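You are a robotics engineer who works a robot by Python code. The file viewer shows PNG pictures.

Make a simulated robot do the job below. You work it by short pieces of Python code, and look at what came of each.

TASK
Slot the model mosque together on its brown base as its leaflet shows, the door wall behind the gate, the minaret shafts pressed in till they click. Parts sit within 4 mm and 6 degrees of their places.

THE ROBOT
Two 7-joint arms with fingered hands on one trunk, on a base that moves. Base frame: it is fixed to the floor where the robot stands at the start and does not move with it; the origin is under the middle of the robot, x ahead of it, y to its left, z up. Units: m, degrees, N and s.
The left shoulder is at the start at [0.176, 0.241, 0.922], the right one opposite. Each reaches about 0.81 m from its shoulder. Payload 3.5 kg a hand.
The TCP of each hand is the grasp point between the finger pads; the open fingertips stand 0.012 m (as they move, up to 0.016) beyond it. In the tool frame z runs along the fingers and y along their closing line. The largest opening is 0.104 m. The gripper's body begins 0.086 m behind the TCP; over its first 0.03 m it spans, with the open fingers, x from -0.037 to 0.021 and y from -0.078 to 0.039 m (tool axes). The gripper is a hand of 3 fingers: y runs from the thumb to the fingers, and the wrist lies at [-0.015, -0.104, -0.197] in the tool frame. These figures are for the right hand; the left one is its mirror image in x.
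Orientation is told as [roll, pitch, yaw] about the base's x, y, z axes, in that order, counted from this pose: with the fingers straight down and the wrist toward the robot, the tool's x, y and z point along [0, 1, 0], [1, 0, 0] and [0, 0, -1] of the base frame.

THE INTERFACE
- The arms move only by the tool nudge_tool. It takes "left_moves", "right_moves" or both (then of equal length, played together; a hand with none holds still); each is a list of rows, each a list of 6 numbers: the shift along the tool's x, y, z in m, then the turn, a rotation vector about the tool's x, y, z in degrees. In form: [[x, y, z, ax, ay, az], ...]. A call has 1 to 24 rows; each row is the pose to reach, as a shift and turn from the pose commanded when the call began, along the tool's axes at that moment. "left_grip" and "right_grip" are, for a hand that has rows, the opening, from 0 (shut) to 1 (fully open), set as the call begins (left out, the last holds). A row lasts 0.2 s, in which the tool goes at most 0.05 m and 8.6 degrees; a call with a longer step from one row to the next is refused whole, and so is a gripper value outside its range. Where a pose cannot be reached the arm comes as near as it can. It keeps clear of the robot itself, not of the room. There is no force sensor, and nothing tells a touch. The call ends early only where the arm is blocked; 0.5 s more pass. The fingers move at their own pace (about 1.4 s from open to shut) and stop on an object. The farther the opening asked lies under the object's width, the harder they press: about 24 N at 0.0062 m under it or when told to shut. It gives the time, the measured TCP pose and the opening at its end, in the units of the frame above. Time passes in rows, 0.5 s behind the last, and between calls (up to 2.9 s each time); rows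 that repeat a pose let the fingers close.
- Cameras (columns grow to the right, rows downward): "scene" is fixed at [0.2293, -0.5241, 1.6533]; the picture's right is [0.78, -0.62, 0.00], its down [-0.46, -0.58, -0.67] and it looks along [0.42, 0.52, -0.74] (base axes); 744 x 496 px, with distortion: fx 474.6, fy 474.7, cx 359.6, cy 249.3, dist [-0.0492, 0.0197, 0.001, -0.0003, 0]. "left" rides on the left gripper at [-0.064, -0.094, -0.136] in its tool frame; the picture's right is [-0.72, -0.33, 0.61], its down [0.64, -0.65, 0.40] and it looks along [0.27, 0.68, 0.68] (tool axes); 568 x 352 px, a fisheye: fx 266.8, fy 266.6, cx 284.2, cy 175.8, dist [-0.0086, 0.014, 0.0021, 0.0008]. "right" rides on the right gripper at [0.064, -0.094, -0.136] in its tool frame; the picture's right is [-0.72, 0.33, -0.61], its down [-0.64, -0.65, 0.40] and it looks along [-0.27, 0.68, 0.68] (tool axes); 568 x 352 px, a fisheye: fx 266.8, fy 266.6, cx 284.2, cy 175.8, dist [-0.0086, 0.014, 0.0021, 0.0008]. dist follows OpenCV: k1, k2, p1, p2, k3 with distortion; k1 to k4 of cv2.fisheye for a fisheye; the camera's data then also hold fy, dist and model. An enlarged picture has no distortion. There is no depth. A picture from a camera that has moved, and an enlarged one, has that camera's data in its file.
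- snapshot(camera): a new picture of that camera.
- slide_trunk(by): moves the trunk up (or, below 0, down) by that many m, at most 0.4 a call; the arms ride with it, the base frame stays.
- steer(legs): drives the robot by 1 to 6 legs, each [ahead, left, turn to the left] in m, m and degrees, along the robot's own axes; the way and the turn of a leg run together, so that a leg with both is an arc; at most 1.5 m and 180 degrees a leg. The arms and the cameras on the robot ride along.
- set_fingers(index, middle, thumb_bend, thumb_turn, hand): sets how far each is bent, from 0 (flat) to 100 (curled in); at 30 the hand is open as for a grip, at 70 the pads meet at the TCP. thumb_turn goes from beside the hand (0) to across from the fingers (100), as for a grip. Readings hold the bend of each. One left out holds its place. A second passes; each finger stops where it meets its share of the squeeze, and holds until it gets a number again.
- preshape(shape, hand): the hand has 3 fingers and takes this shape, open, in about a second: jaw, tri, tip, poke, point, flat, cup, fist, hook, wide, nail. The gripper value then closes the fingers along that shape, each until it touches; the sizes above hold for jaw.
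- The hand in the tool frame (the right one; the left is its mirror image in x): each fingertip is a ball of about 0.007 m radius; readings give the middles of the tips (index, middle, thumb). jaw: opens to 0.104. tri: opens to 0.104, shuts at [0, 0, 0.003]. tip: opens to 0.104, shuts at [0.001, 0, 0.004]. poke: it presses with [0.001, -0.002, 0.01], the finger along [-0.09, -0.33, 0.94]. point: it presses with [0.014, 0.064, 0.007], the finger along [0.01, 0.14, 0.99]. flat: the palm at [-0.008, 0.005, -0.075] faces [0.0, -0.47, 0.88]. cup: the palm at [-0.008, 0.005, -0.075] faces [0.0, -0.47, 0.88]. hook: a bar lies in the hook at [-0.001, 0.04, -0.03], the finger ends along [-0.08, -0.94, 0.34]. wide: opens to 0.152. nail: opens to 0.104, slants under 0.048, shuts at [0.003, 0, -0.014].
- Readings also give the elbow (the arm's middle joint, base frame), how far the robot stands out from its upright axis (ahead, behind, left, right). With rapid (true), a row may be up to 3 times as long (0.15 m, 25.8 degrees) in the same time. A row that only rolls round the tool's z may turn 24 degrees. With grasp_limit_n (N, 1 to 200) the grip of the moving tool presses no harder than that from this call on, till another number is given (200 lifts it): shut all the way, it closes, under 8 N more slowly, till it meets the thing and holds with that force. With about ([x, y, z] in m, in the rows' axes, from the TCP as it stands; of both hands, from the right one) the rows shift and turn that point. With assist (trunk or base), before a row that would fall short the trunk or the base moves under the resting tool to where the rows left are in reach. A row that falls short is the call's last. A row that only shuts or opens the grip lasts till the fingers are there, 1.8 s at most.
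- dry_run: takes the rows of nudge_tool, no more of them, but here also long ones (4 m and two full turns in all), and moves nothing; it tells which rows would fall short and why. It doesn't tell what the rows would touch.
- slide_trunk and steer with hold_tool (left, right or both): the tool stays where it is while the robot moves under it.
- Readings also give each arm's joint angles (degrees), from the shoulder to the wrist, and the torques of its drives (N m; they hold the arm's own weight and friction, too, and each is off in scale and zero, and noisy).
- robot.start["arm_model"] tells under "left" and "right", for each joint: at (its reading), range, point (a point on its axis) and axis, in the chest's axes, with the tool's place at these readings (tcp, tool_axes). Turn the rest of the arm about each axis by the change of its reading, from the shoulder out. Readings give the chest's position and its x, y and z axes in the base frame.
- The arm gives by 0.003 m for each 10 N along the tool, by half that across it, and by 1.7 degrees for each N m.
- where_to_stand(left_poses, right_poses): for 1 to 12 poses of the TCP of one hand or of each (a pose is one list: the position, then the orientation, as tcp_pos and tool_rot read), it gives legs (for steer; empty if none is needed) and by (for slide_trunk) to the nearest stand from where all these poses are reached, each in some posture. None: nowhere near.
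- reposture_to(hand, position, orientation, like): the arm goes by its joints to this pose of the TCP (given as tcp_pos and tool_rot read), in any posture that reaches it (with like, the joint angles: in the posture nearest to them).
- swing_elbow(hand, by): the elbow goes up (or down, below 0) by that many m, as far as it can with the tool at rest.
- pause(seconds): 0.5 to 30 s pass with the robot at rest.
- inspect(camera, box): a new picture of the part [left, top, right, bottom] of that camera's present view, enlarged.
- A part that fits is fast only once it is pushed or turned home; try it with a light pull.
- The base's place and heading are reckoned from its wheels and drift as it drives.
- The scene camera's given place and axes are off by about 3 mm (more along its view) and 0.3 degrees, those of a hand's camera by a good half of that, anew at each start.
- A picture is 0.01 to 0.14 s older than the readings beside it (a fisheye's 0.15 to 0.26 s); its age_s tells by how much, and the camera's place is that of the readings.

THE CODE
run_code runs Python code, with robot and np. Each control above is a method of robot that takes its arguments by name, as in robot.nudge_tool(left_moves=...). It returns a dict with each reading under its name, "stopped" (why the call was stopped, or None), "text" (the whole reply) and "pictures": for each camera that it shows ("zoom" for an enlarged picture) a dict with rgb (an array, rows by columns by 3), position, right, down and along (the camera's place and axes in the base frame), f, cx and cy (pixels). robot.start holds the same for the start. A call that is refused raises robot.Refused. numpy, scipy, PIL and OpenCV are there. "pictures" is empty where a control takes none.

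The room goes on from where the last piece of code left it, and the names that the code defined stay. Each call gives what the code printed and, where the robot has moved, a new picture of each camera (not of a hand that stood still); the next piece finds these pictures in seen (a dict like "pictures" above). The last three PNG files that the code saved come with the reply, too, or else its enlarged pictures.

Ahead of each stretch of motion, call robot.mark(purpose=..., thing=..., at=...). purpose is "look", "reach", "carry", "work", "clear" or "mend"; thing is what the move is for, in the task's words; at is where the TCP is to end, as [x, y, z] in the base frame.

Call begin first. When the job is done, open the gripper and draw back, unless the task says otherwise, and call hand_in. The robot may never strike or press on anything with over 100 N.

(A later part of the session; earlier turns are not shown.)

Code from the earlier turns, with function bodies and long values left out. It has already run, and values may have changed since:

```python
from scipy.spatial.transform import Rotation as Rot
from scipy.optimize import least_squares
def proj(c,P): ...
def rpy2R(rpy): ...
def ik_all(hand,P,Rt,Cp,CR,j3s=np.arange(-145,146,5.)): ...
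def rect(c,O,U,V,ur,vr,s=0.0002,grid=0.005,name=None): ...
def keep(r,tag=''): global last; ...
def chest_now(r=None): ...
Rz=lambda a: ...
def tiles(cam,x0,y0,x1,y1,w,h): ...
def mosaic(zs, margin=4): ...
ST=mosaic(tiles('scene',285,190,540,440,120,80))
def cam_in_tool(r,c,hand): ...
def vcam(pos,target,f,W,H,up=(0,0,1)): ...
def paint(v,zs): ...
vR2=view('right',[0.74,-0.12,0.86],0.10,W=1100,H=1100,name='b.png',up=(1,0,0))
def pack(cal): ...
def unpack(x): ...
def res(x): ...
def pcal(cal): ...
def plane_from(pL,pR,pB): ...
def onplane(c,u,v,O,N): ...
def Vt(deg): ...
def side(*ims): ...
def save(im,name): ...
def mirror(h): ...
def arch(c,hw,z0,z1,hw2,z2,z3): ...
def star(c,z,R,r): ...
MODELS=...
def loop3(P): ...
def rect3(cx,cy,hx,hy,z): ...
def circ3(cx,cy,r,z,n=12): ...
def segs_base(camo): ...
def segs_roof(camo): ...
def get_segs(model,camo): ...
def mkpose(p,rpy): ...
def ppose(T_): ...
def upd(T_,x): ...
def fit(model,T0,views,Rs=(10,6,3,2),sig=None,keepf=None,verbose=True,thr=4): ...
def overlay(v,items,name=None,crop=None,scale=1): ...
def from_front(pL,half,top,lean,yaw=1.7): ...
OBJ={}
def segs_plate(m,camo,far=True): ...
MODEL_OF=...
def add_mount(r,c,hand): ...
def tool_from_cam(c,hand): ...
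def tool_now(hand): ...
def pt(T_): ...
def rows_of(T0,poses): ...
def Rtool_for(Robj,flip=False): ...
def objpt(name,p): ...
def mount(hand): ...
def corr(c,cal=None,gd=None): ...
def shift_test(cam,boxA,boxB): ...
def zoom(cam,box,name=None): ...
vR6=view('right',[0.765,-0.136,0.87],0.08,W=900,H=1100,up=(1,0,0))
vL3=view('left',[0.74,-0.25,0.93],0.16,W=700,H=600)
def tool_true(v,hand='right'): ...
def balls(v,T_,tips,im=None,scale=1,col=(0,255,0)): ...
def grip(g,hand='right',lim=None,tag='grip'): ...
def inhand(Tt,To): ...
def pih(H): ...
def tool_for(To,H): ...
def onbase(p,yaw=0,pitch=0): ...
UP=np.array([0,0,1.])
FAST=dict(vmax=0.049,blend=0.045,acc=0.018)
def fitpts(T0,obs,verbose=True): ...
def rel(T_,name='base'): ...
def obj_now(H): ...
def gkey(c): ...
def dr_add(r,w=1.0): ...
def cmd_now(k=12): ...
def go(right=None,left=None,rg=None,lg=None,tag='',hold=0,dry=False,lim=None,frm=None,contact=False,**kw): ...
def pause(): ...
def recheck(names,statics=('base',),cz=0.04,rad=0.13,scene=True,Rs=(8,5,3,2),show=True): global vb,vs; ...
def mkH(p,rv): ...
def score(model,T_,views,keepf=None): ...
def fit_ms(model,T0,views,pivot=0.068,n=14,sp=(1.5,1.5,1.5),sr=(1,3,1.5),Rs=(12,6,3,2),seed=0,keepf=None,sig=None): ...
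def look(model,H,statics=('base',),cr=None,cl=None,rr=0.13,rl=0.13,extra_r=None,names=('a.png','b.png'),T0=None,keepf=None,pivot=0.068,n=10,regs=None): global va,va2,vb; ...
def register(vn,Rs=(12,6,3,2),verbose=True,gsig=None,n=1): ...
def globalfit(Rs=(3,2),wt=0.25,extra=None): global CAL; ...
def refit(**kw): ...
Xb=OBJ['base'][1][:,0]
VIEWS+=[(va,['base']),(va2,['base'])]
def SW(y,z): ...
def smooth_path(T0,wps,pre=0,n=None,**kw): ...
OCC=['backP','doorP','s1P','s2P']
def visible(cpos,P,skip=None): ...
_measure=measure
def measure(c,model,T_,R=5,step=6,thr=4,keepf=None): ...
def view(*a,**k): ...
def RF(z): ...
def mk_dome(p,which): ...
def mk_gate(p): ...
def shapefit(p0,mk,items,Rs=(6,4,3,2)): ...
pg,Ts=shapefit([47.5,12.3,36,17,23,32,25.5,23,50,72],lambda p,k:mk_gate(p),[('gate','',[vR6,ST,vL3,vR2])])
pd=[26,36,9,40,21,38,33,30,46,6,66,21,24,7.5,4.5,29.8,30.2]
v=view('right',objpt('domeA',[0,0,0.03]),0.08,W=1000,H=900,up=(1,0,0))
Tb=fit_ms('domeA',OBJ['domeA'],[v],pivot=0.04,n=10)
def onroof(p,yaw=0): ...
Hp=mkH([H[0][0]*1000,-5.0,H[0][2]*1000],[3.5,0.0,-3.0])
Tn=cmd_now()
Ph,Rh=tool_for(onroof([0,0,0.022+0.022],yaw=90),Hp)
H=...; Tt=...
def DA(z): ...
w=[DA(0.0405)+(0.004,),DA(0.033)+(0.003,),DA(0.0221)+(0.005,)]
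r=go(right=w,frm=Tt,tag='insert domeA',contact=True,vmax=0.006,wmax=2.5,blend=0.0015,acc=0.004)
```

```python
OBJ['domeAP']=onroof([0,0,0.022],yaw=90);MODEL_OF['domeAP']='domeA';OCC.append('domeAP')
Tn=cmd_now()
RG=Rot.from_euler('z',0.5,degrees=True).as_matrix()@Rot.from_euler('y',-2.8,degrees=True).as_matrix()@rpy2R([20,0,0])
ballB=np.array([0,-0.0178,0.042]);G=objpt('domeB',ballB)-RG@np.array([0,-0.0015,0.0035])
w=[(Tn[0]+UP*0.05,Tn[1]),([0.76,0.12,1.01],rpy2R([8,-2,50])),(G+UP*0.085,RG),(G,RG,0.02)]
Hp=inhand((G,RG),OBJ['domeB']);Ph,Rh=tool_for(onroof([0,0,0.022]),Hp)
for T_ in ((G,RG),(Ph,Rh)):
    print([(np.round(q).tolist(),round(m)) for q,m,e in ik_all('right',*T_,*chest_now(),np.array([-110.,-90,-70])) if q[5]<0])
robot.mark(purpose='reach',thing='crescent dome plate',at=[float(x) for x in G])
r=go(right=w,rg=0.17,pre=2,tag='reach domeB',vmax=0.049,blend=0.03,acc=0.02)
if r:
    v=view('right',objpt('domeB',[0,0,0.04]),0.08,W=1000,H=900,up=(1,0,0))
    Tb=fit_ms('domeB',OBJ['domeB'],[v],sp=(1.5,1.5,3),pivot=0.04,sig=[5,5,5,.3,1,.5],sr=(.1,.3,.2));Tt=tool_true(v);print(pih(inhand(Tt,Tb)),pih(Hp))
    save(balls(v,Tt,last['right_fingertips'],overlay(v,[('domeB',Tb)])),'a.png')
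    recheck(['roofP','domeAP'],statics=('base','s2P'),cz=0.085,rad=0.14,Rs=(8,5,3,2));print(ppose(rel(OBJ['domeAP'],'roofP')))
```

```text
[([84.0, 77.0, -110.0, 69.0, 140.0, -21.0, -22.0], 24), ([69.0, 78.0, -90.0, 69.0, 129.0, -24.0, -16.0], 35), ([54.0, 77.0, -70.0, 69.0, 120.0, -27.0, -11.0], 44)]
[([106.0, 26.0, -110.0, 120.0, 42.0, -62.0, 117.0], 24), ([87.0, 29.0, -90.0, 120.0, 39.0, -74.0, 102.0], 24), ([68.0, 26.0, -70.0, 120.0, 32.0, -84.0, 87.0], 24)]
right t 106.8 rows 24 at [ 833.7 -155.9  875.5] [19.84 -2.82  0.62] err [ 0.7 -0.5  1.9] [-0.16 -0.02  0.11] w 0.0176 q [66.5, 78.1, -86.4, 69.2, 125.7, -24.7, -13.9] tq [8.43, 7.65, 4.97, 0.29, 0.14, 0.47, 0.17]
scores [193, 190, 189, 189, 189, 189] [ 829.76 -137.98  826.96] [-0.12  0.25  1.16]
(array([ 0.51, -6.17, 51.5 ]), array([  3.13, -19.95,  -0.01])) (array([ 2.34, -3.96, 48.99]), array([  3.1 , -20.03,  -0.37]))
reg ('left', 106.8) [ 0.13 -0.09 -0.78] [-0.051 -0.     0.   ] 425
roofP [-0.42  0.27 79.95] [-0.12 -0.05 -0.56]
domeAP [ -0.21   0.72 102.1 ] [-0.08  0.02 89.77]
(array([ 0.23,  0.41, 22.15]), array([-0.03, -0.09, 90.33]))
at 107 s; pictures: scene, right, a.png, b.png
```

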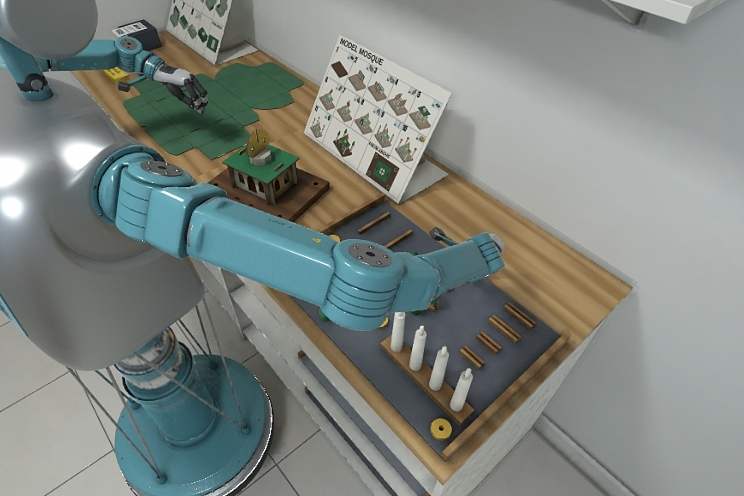

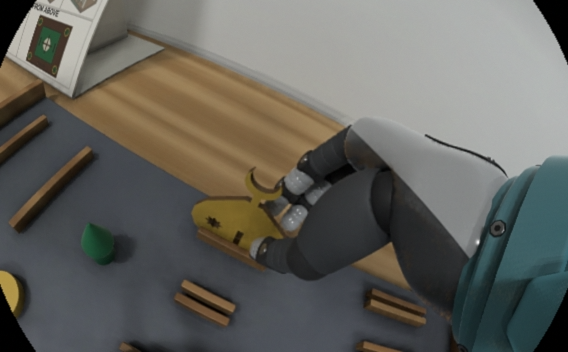

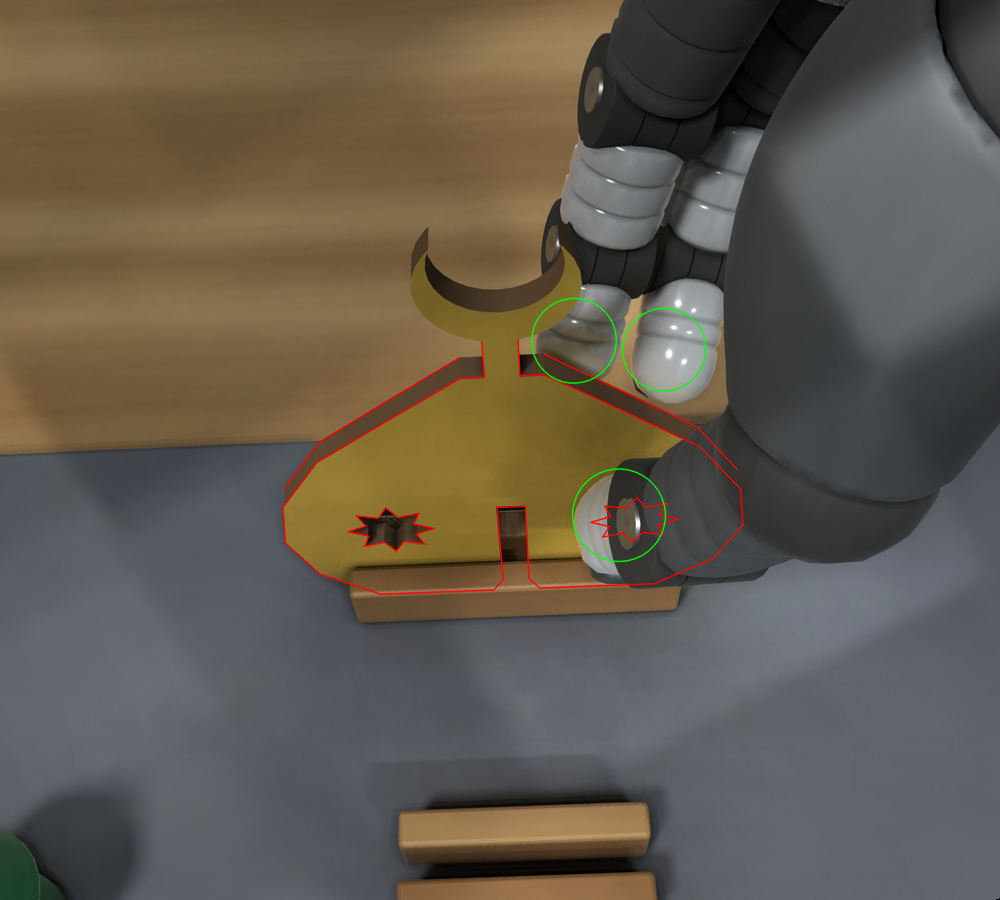

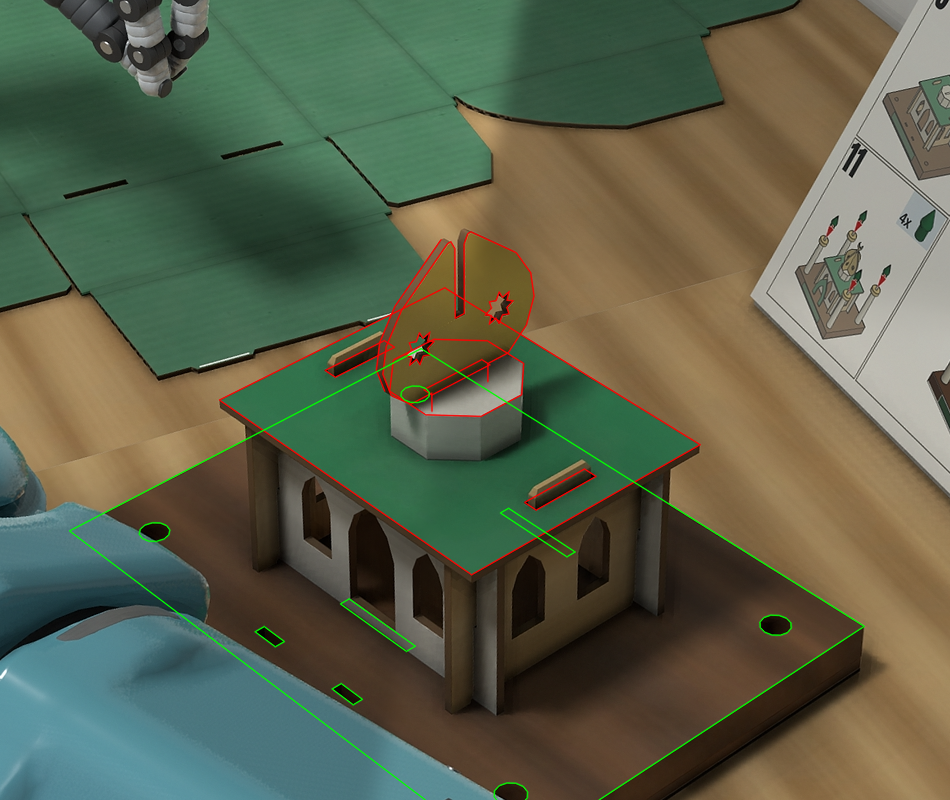

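```python
r=go(right=[(Tt[0]+np.array([-0.0016,0,-0.0015]),Tt[1])],frm=Tt,rg=0.0,hold=4,tag='grip domeB',vmax=0.004,acc=0.01,contact=True)
print(r['right_fingertips'],r['right_bend'])
v=view('right',objpt('domeB',[0,0,0.04]),0.08,W=1000,H=900,up=(1,0,0))
Tb=fit_ms('domeB',OBJ['domeB'],[v],pivot=0.04,n=10);Tt=tool_true(v);H=inhand(Tt,Tb);print(pih(H))
def ondA(z,x=0,y=0):
    c,Rr=OBJ['domeAP'];Rr=Rz(Rot.from_matrix(Rr).as_euler('xyz',degrees=True)[2]-90);return c+Rr@np.array([x,y,z]),Rr
dR=Rot.from_rotvec(np.radians([1.5,0,-1])).as_matrix();Hp=(dR@H[0],dR@H[1])
Tn=cmd_now()
Ph,Rh=tool_for(ondA(0.073),Hp)
w=[(Tn[0]+UP*0.022,Tn[1],0.02),(Tn[0]+UP*0.10,Tn[1]),(np.r_[Ph[:2]+[0.04,-0.15],Ph[2]+0.02],Rh),(Ph+UP*0.025,Rh),(Ph,Rh,0.02)]
robot.mark(purpose='carry',thing='crescent dome plate',at=[float(x) for x in Ph-UP*0.073])
overlay(v,[('domeB',Tb)],'c.png')
go(right=w,dry=True,**FAST)
```

```text
right t 108.3 rows 1 at [ 832.7 -157.3  874.2] [19.69 -2.75  0.58] err [ 0.5 -1.4  0.2] [-0.15  0.07 -0.05] w 0.0012 q [66.2, 78.2, -86.3, 69.4, 125.8, -24.4, -14.0] tq [8.15, 7.21, 4.8, 0.18, 0.17, 0.33, 0.15]
[[0.0059, 0.0052, 0.0043], [-0.0106, 0.0059, 0.0028], [-0.0003, -0.0075, 0.0027]] [71.0, 71.0, 69.0, 100.0]
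scores [205, 118, 118, 107, 97, 93] [ 830.8  -140.07  829.93] [-0.83 -2.6   1.43]
(array([ 1.36, -3.8 , 47.35]), array([  0.28, -20.47,  -0.82]))
rows 18 every row is in reach
right fingertips at the last pose, as now bent (base frame): [[0.655, 0.379, 1.062], [0.661, 0.363, 1.057], [0.645, 0.369, 1.062]]
at 108 s; pictures: scene, right, c.png
```

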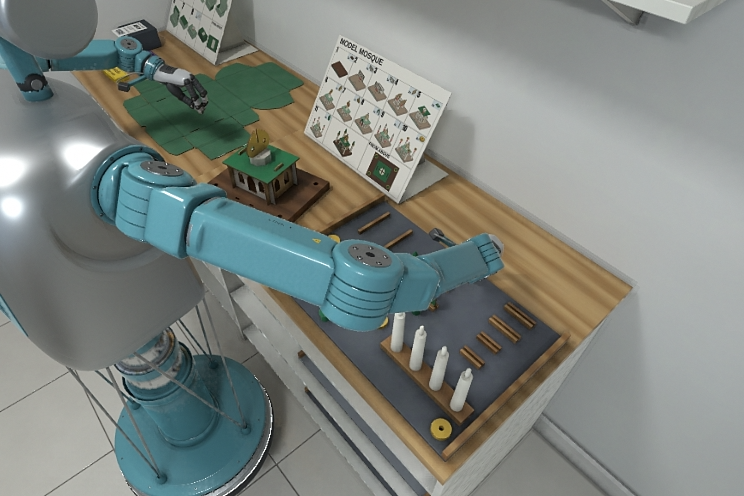

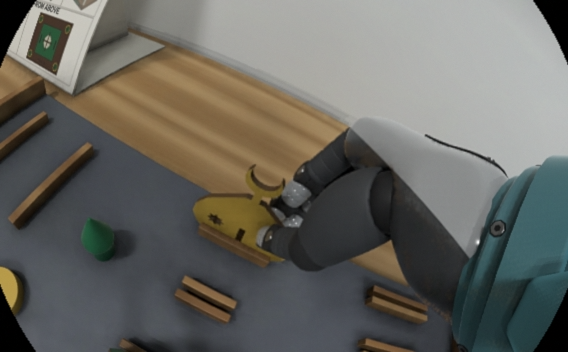

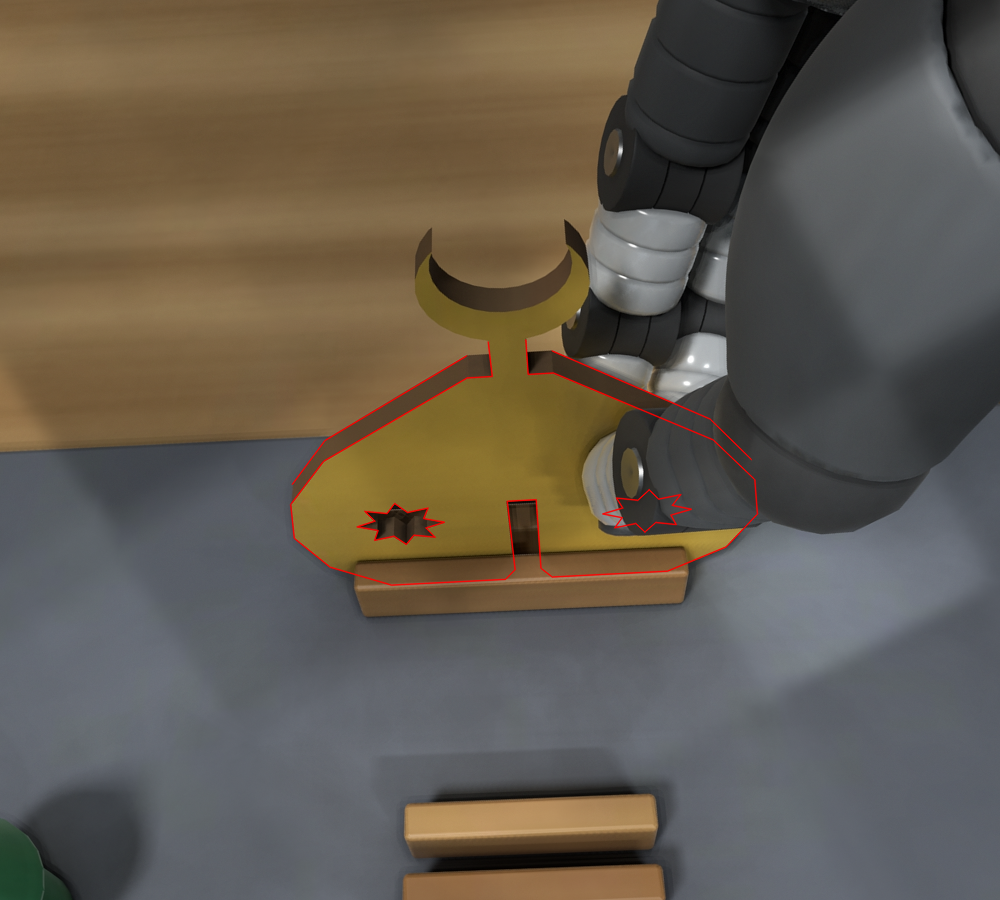

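```python
dR=Rot.from_rotvec(np.radians([3.3,0,-0.5])).as_matrix();Hp=(dR@H[0],dR@H[1])
Ph,Rh=tool_for(ondA(0.073),Hp)
w=[(Tn[0]+UP*0.022,Tn[1],0.02),(Tn[0]+UP*0.10,Tn[1]),(np.r_[Ph[:2]+[0.04,-0.15],Ph[2]+0.02],Rh),(Ph+UP*0.025,Rh),(Ph,Rh,0.02)]
r=go(right=w,tag='carry domeB',**FAST)
if r:
    pause()
    Tt,To,H=look('domeB',Hp,statics=('roofP','domeAP'),regs=('base','roofP','domeAP'),cr=onbase([-0.02,0.01,0.15])[0],rr=0.12,cl=onbase([0,0.0,0.16])[0],rl=0.14,extra_r=onbase([-0.06,0.08,0.03])[0],pivot=0.045,n=14)
    c_,R_=ondA(0);print('rel to dome A',R_.T@(To[0]-c_)*1000,Rot.from_matrix(R_.T@To[1]).as_euler('xyz',degrees=True))
```

```text
right t 112.3 rows 18 at [ 654.   372.6 1064.8] [20.56 -2.96 15.57] err [1.5 2.  1.6] [0.02 0.09 0.23] w 0.0005 q [94.6, 27.9, -82.9, 119.9, 50.2, -79.4, 99.5] tq [12.9, 0.65, 5.86, 0.65, -0.59, 0.35, 0.11]
reg ('right', 112.8) [-0.5   0.13  0.01] [ 0.066 -0.06  -0.011] 1306
reg ('left', 112.8) [-0.05 -0.01 -0.6 ] [-0.033 -0.044 -0.011] 430
scores [248, 248, 248, 248, 248, 149] [ 643.75  389.77 1019.77] [ 1.31  0.84 18.27]
   own rel [  0.76   3.74 175.64] [1.31 0.84 0.23]
domeB [ 644.14  390.07 1018.85] [ 1.42  1.1  18.24] [(273, 240, 0.42), (178, 166, 0.26)]
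   both rel [  1.22   3.9  174.72] [1.43 1.1  0.19]
   in hand [ 2.54 -6.41 49.  ] [  4.64 -19.05  -1.79]
rel to dome A [ 1.4256  3.203  72.6215] [1.4222 1.1022 0.4177]
at 113 s; pictures: scene, right, a.png, b.png
```

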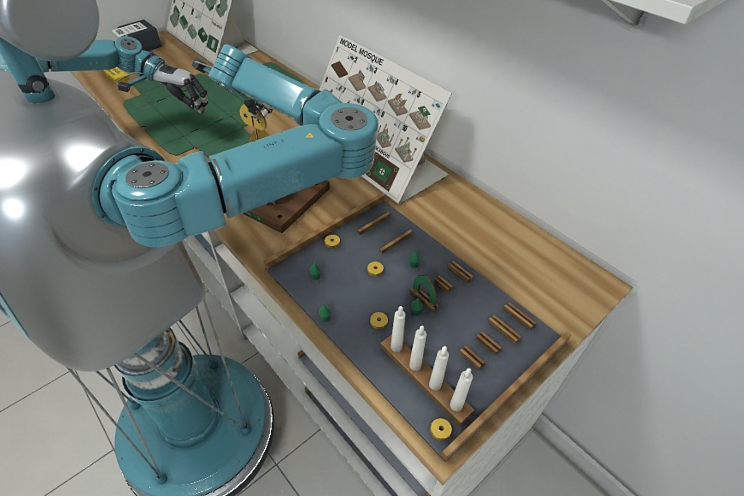

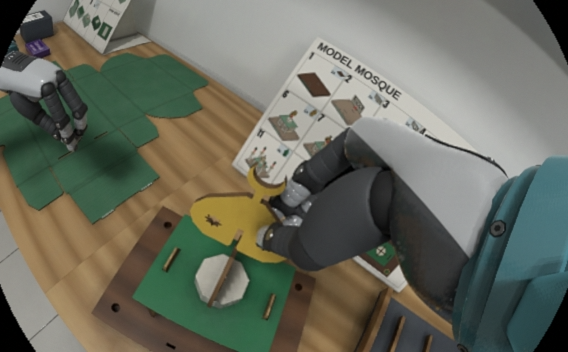

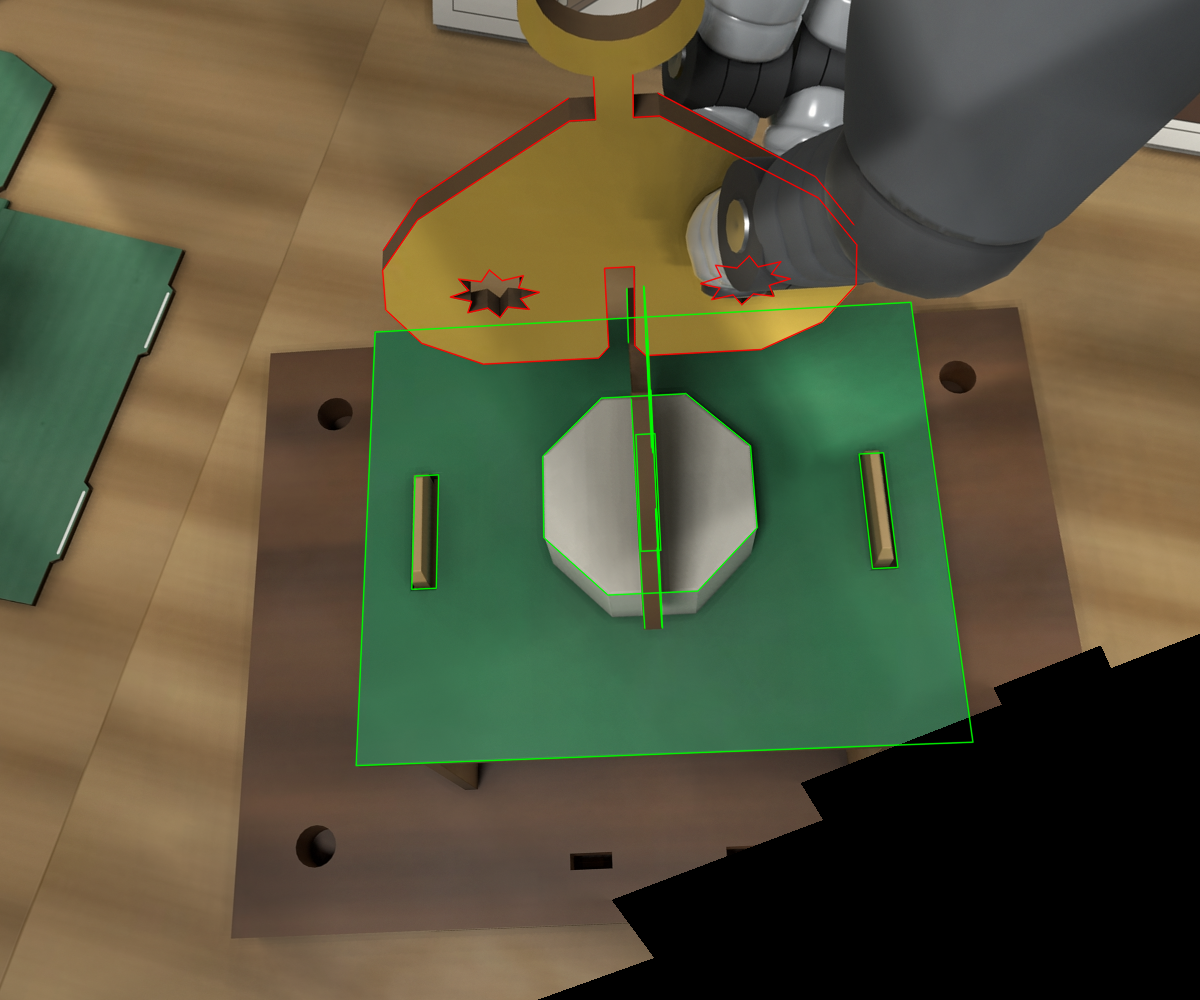

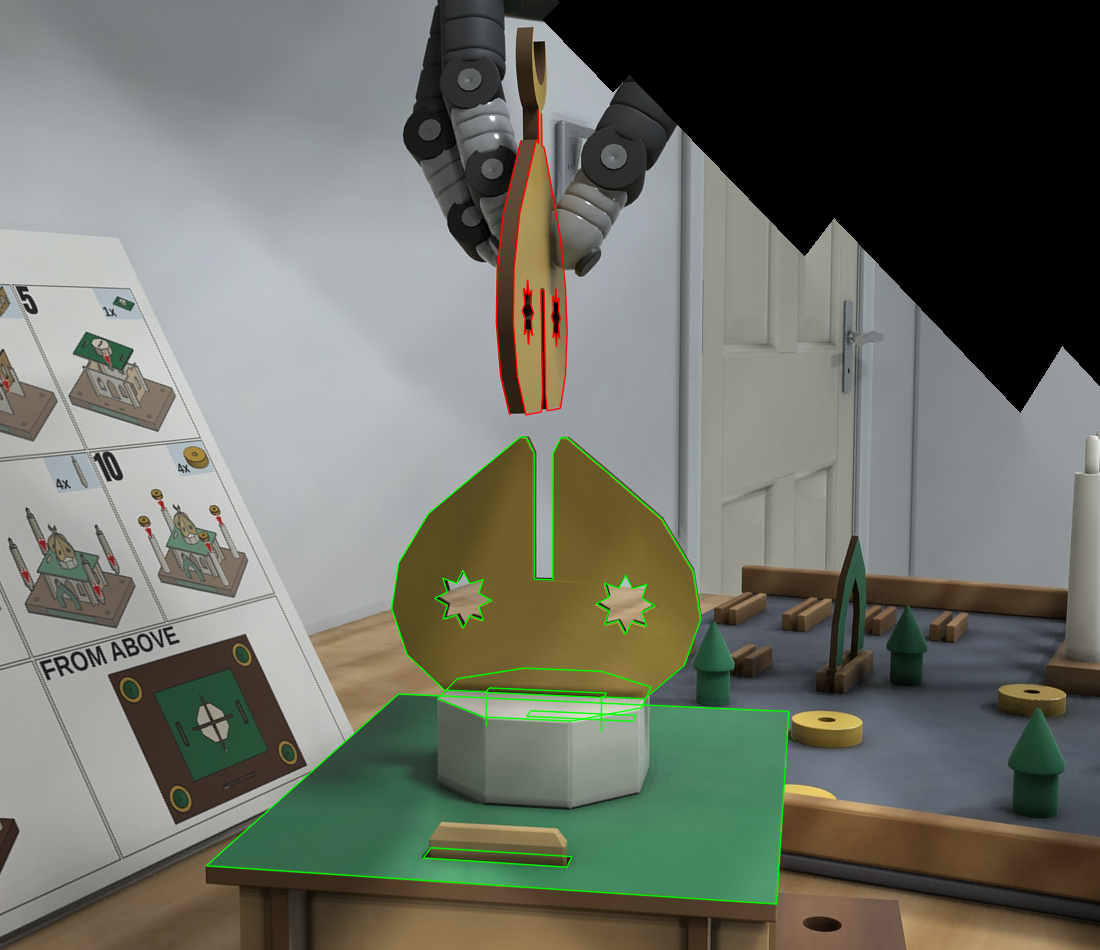

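```python
def DB(z): return tool_for(ondA(z,-0.0001,0.0002),H)
w=[DB(0.070)+(0.004,),DB(0.060)+(0.004,),DB(0.038)+(0.009,),DB(0.024)+(0.005,),DB(0.0002)+(0.009,)]
robot.mark(purpose='carry',thing='crescent dome plate',at=[float(x) for x in w[-1][0]])
r=go(right=w,frm=Tt,tag='insert domeB',contact=True,vmax=0.009,wmax=3,blend=0.0015,acc=0.004)
vb=view('left',onbase([0,0.0,0.13])[0],0.09,W=1000,H=900,name='b.png')
va=view('right',onbase([0,0.0,0.13])[0],0.08,W=900,H=800,name='a.png',up=Xb)
```

```text
right t 115.9 rows 14 at [651.1 368.6 991.4] [19.13 -4.   15.23] err [-0.7 -0.9 -0.7] [-0.02  0.18 -0.08] w 0.0001 q [86.6, 28.0, -89.8, 120.3, 37.1, -76.7, 102.9] tq [12.36, -0.09, 5.58, 1.24, -0.63, 0.22, 0.15]
at 116 s; pictures: scene, right, b.png, a.png
```

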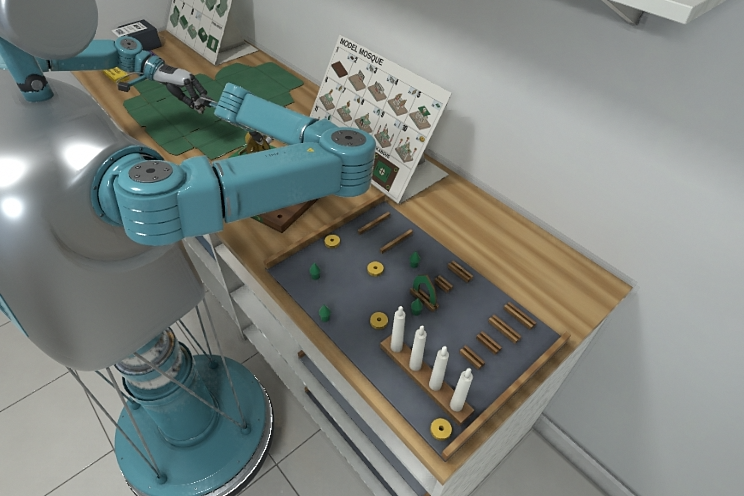

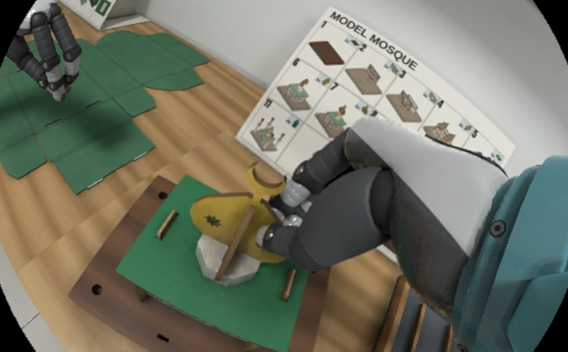

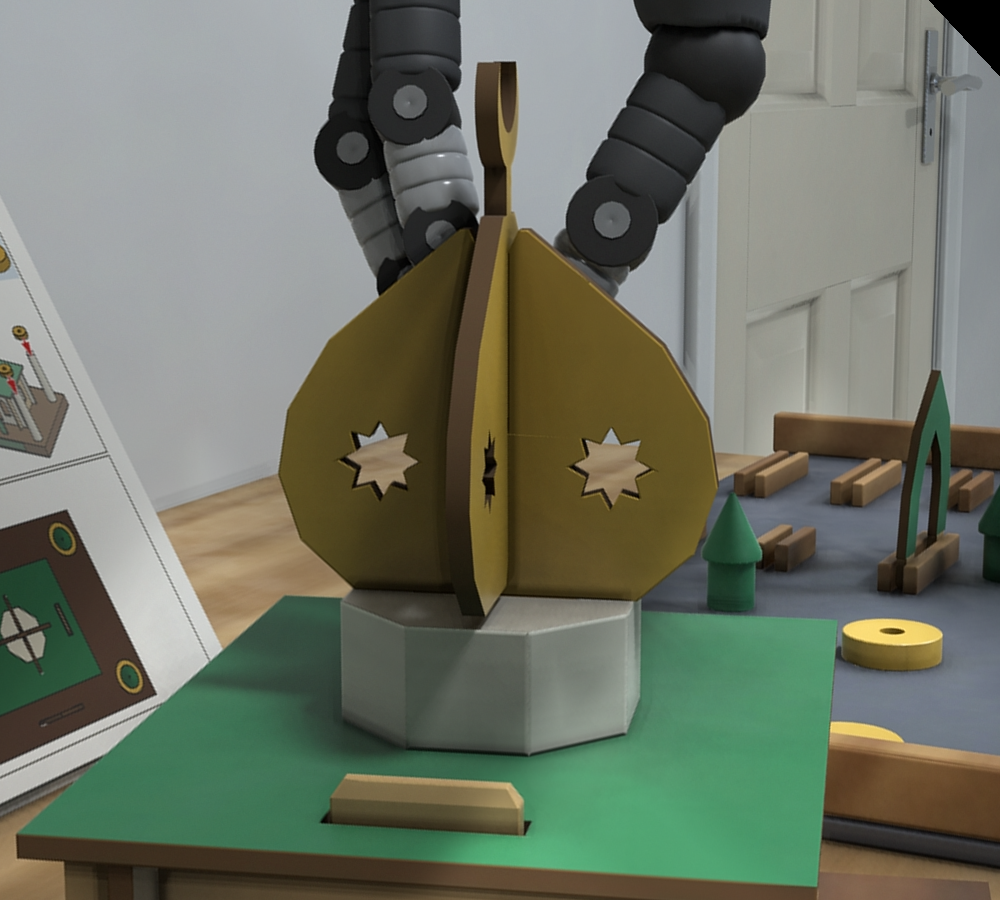

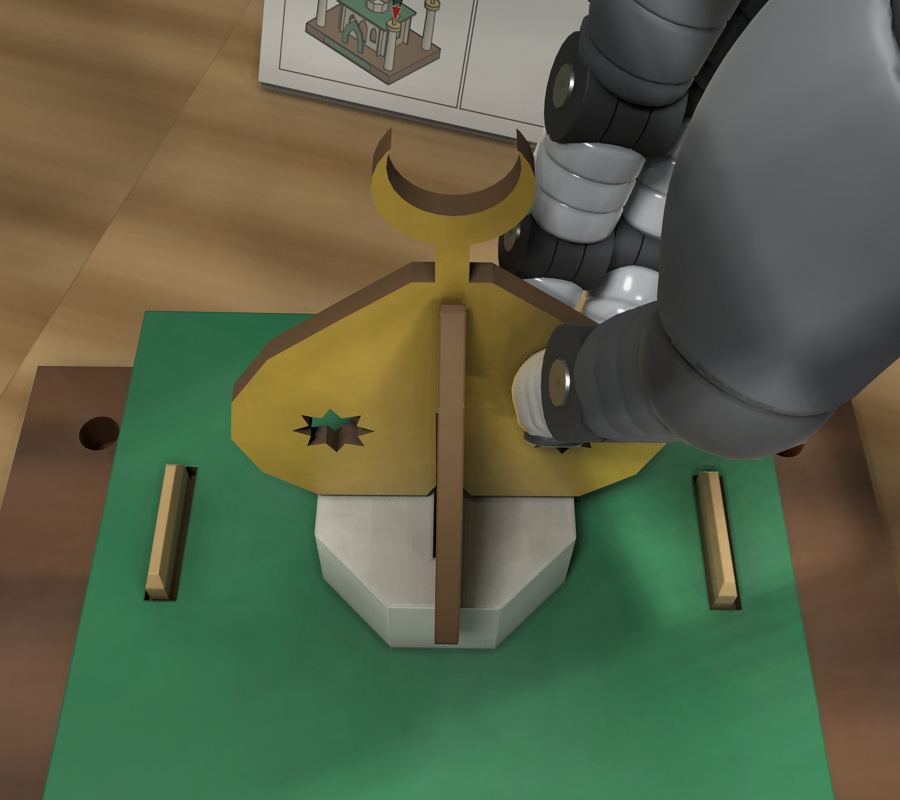

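```python
vLd=[v for v,ns in VIEWS if gkey(v)==('left',38.7)][0];vRd=[v for v,ns in VIEWS if gkey(v)==('right',38.7)][0]
Td=tool_true(vRd)
a1=rect(corr(vLd),Td[0]+Td[1]@[-0.009,0,0],Td[1][:,1],-Td[1][:,2],(-0.05,0.055),(-0.02,0.07),s=0.0001,name='a.png')
```

```text
at 116 s; pictures: a.png
```

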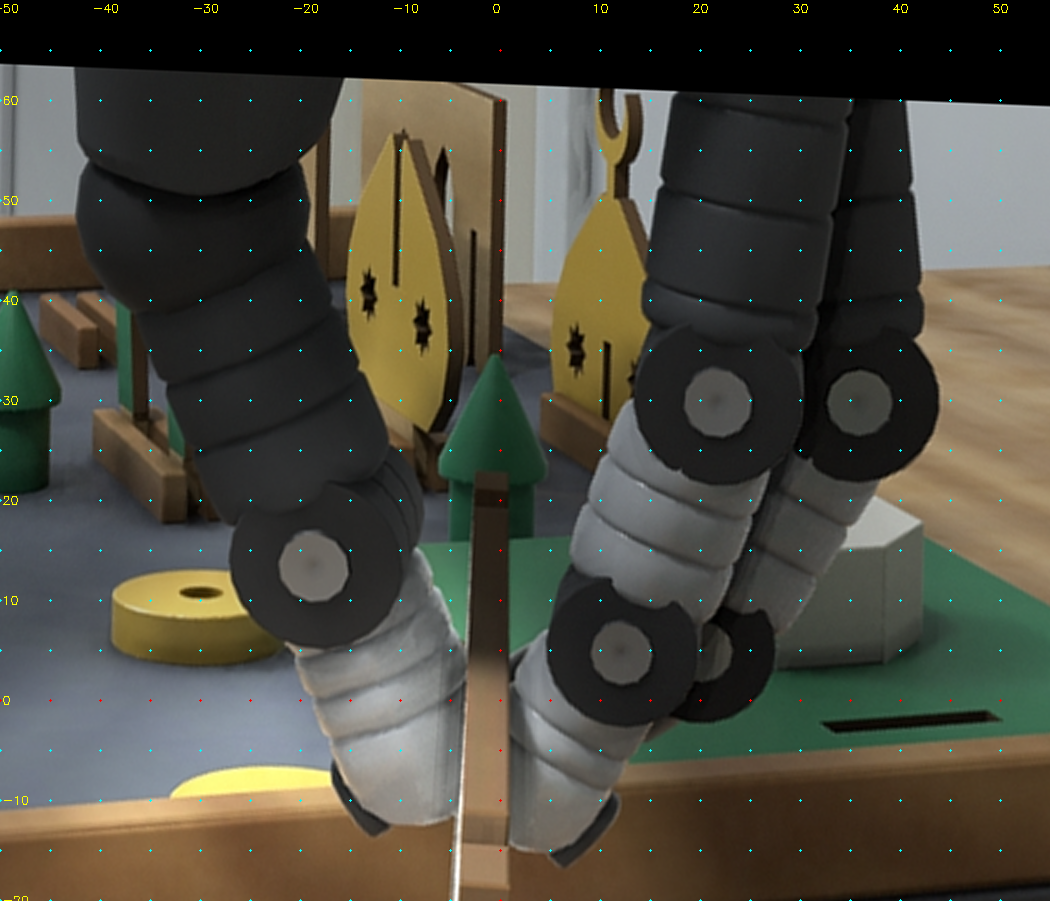

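```python
OBJ['domeBP']=ondA(0.0);MODEL_OF['domeBP']='domeB';OCC.append('domeBP')
Tn=cmd_now()
RG=rpy2R([0,-2.6-2,1.0]);G=objpt('gate',[0,0,0.0635])-RG@np.array([0.001,-0.0008,0.004])
w=[(Tn[0]+UP*0.055,Tn[1]),([0.72,0.15,1.03],rpy2R([8,-3,8])),(G+UP*0.07,RG)]
robot.mark(purpose='reach',thing='gate',at=[float(x) for x in G])
r=go(right=w,rg=0.17,pre=2,tag='to gate',vmax=0.049,blend=0.03,acc=0.02)
r=keep(robot.preshape(shape='tip',hand='right'),'tip');print(r['right_width'],r['right_bend'],r['right_fingertips'])
recheck(['roofP','domeAP','domeBP'],statics=('base','s2P'),cz=0.085,rad=0.14,Rs=(8,5,3,2))
vg=view('left',G+UP*0.08,0.13,W=800,H=800,name='c.png')
v=view('right',objpt('gate',[0,0,0.04]),0.08,W=1000,H=900,up=(1,0,0))
Tb=fit_ms('gate',OBJ['gate'],[v],n=6,pivot=0.04,sig=[5,5,5,.3,1,.5],sr=(.1,.3,.2));print(ppose(OBJ['gate']))
```

```text
right t 120.4 rows 16 at [ 714.5 -140.9  980.1] [-0.01 -4.82  1.07] err [ 1.1 -0.5  0.1] [-0.   -0.22  0.07] w 0.0161 q [88.9, 105.4, -94.1, 121.0, 57.6, -44.8, 44.0] tq [3.09, 2.15, 5.52, 0.78, -0.35, 0.44, 0.17]
0.0923 [31.0, 91.0, 34.0, 98.0] [[0.0001, 0.0571, 0.0019], [-0.0084, -0.0033, -0.0448], [-0.0009, -0.0582, 0.0025]]
reg ('left', 121.3) [-0.09 -0.17 -0.5 ] [-0.015 -0.033 -0.002] 428
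roofP [-0.4   0.28 79.95] [-0.09 -0.02 -0.54]
domeAP [ -1.12   1.41 102.39] [-0.13 -1.25 91.09]
domeBP [ -0.9    0.21 101.88] [ 0.23 -0.02  0.06]
scores [202, 201, 201, 201, 194, 73] [ 715.14 -139.73  843.64] [ 0.02 -2.74  1.5 ]
(array([ 715.76, -139.46,  842.53]), array([-0.08, -2.63,  1.4 ]))
at 153 s; pictures: scene, right, b.png, c.png
```

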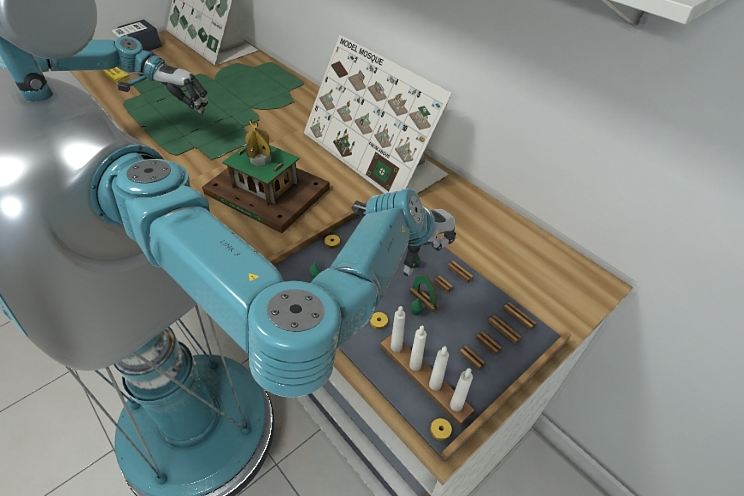

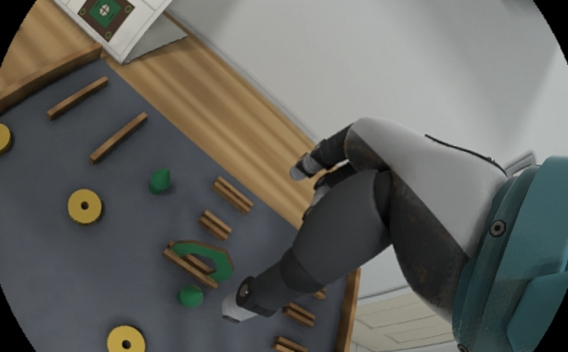

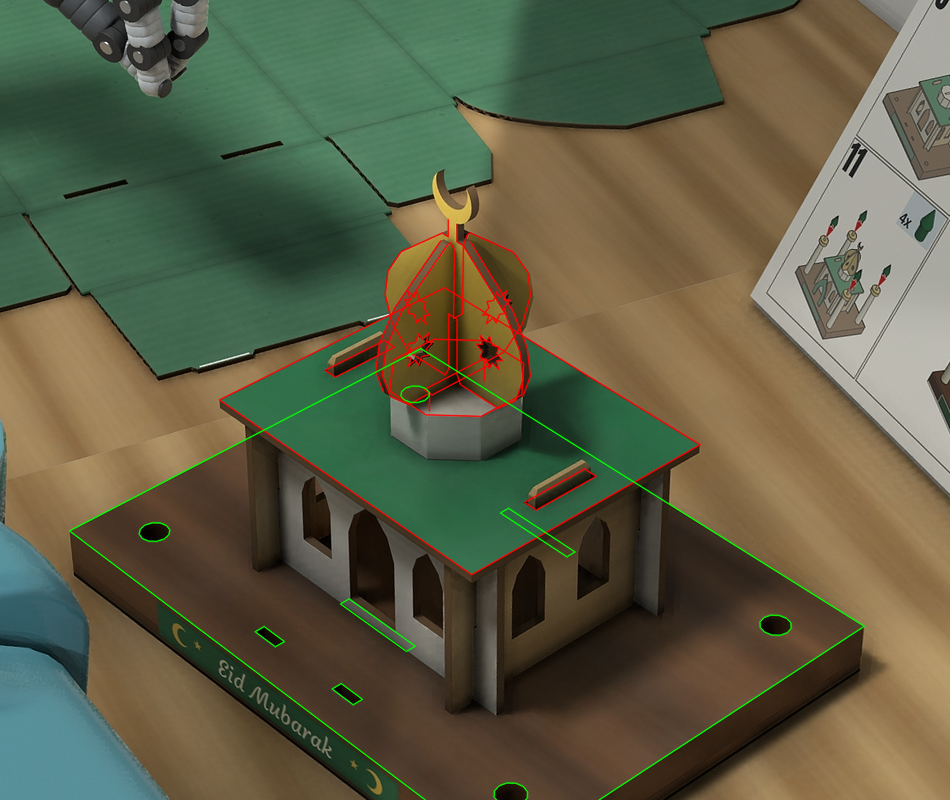

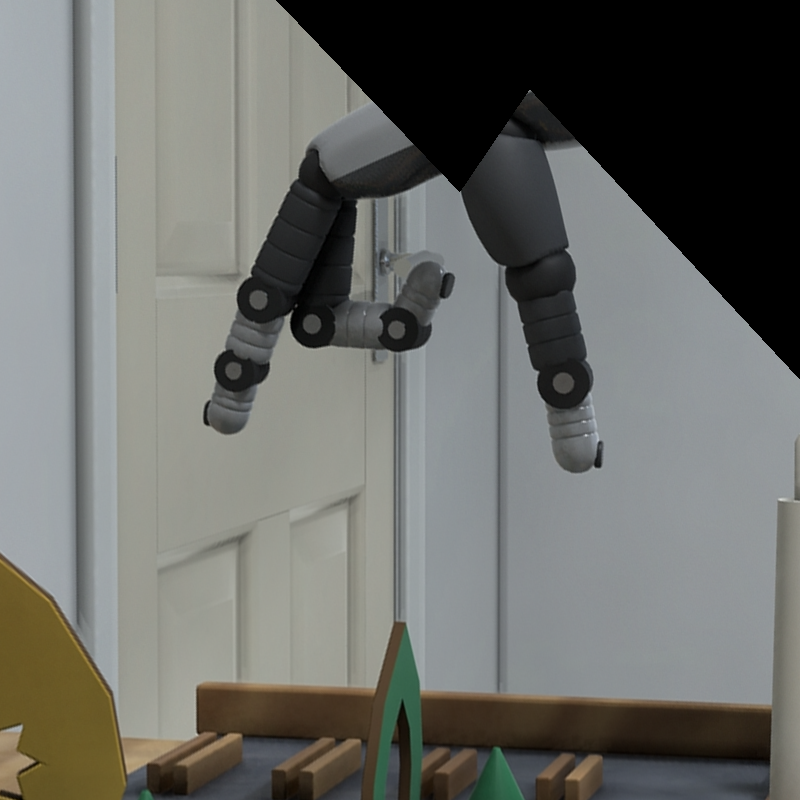

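```python
RG=rpy2R([0,-7,1.2]);G=objpt('gate',[0,0,0.063])-RG@np.array([0.0005,-0.0012,0.004])
w=[(G+UP*0.035,RG,0.012),(G,RG,0.012)]
robot.mark(purpose='reach',thing='gate',at=[float(x) for x in G])
r=go(right=w,rg=0.17,tag='reach gate',vmax=0.02,blend=0.01,acc=0.008)
print(r['right_bend'],r['right_fingertips'])
v=view('right',objpt('gate',[0,0,0.04]),0.08,W=1000,H=900,up=(1,0,0))
Tb=fit_ms('gate',OBJ['gate'],[v],n=8,pivot=0.04,sp=(1.5,1.5,2.5),sig=[5,5,5,.3,1,.5],sr=(.1,.3,.2));Tt=tool_true(v);print(Tt[1].T@(Tb[0]+Tb[1]@[0,0,0.063]-Tt[0]))
save(balls(v,Tt,r['right_fingertips'],overlay(v,[('gate',Tb)])),'a.png')
vg=view('left',G+UP*0.03,0.09,W=700,H=800,name='c.png')
```

```text
right t 156.9 rows 7 at [ 715.  -140.8  909.9] [-0.13 -6.76  1.07] err [ 1.4 -0.9  0.3] [-0.13  0.24 -0.14] w 0.0189 q [85.4, 101.4, -106.5, 117.6, 36.1, -33.4, 62.1] tq [3.65, 2.56, 5.29, 1.04, -0.25, 0.32, 0.15]
[67.0, 93.0, 62.0, 100.0] [[0.0014, 0.011, 0.0024], [-0.0095, -0.0042, -0.0485], [0.0018, -0.015, 0.0017]]
scores [193, 193, 192, 192, 173, 147] [ 716.02 -140.48  842.96] [-0.18 -2.83  1.57]
[ 0.0005 -0.0026  0.0038]
at 157 s; pictures: scene, right, a.png, c.png
```

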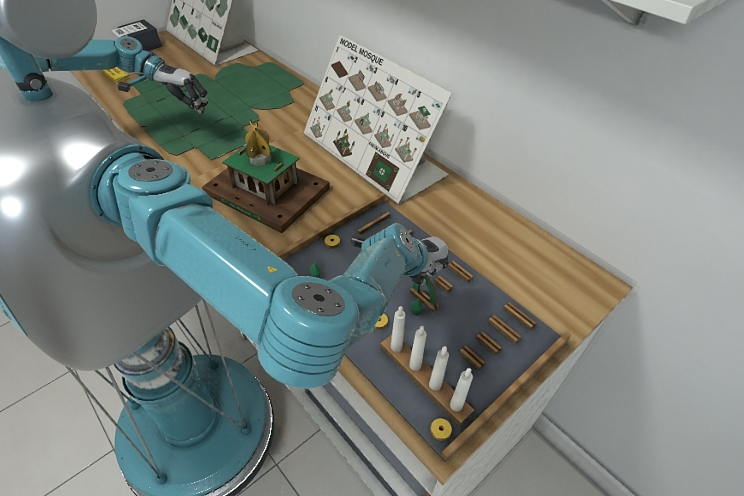

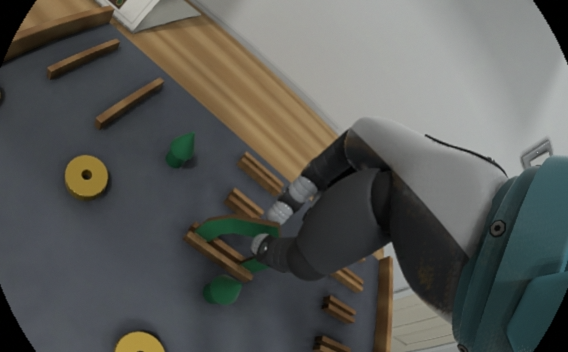

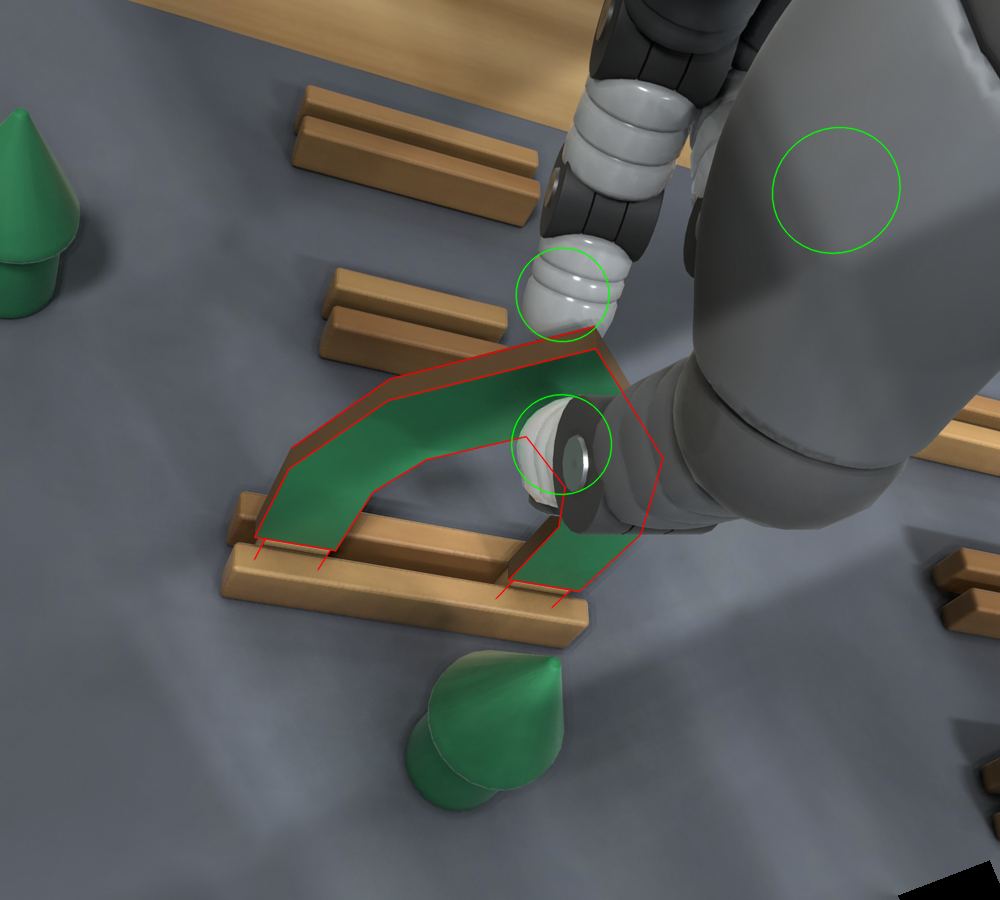

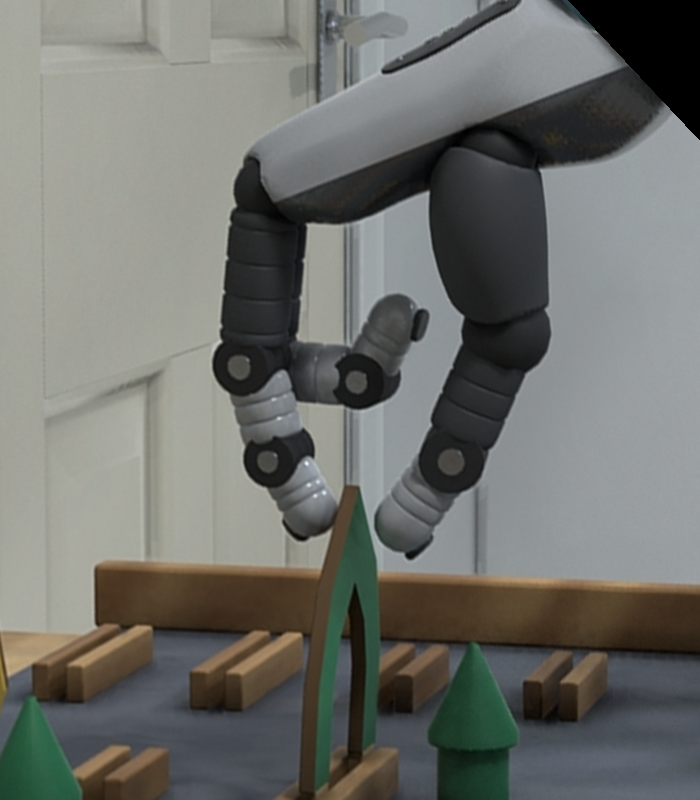

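```python
r=grip(0.0);dr_add(r,0.5)
v=view('right',objpt('gate',[0,0,0.04]),0.08,W=1000,H=900,up=(1,0,0))
vg=view('left',G+UP*0.01,0.09,W=700,H=800,name='c.png')
Tb=fit_ms('gate',OBJ['gate'],[v],n=14,pivot=0.06,sr=(1,3,3));Tt=tool_true(v);H=inhand(Tt,Tb);print(pih(H))
save(balls(v,Tt,r['right_fingertips'],overlay(v,[('gate',Tb)])),'a.png')
```

```text
t 158.4 w 0.001 [70.0, 96.0, 70.0, 100.0] [[0.0013, 0.0047, 0.0034], [-0.0089, -0.0032, -0.0518], [0.0002, -0.0071, 0.0021]] [0.7129, -0.1402, 0.909] [0.0, -6.7, 1.0]
scores [199, 199, 198, 198, 151, 124] [ 715.91 -139.37  845.51] [-0.54 -2.99  2.04]
(array([ 1.43, -6.61, 64.15]), array([ 3.76, -0.34, -1.03]))
at 158 s; pictures: scene, right, c.png, a.png
```

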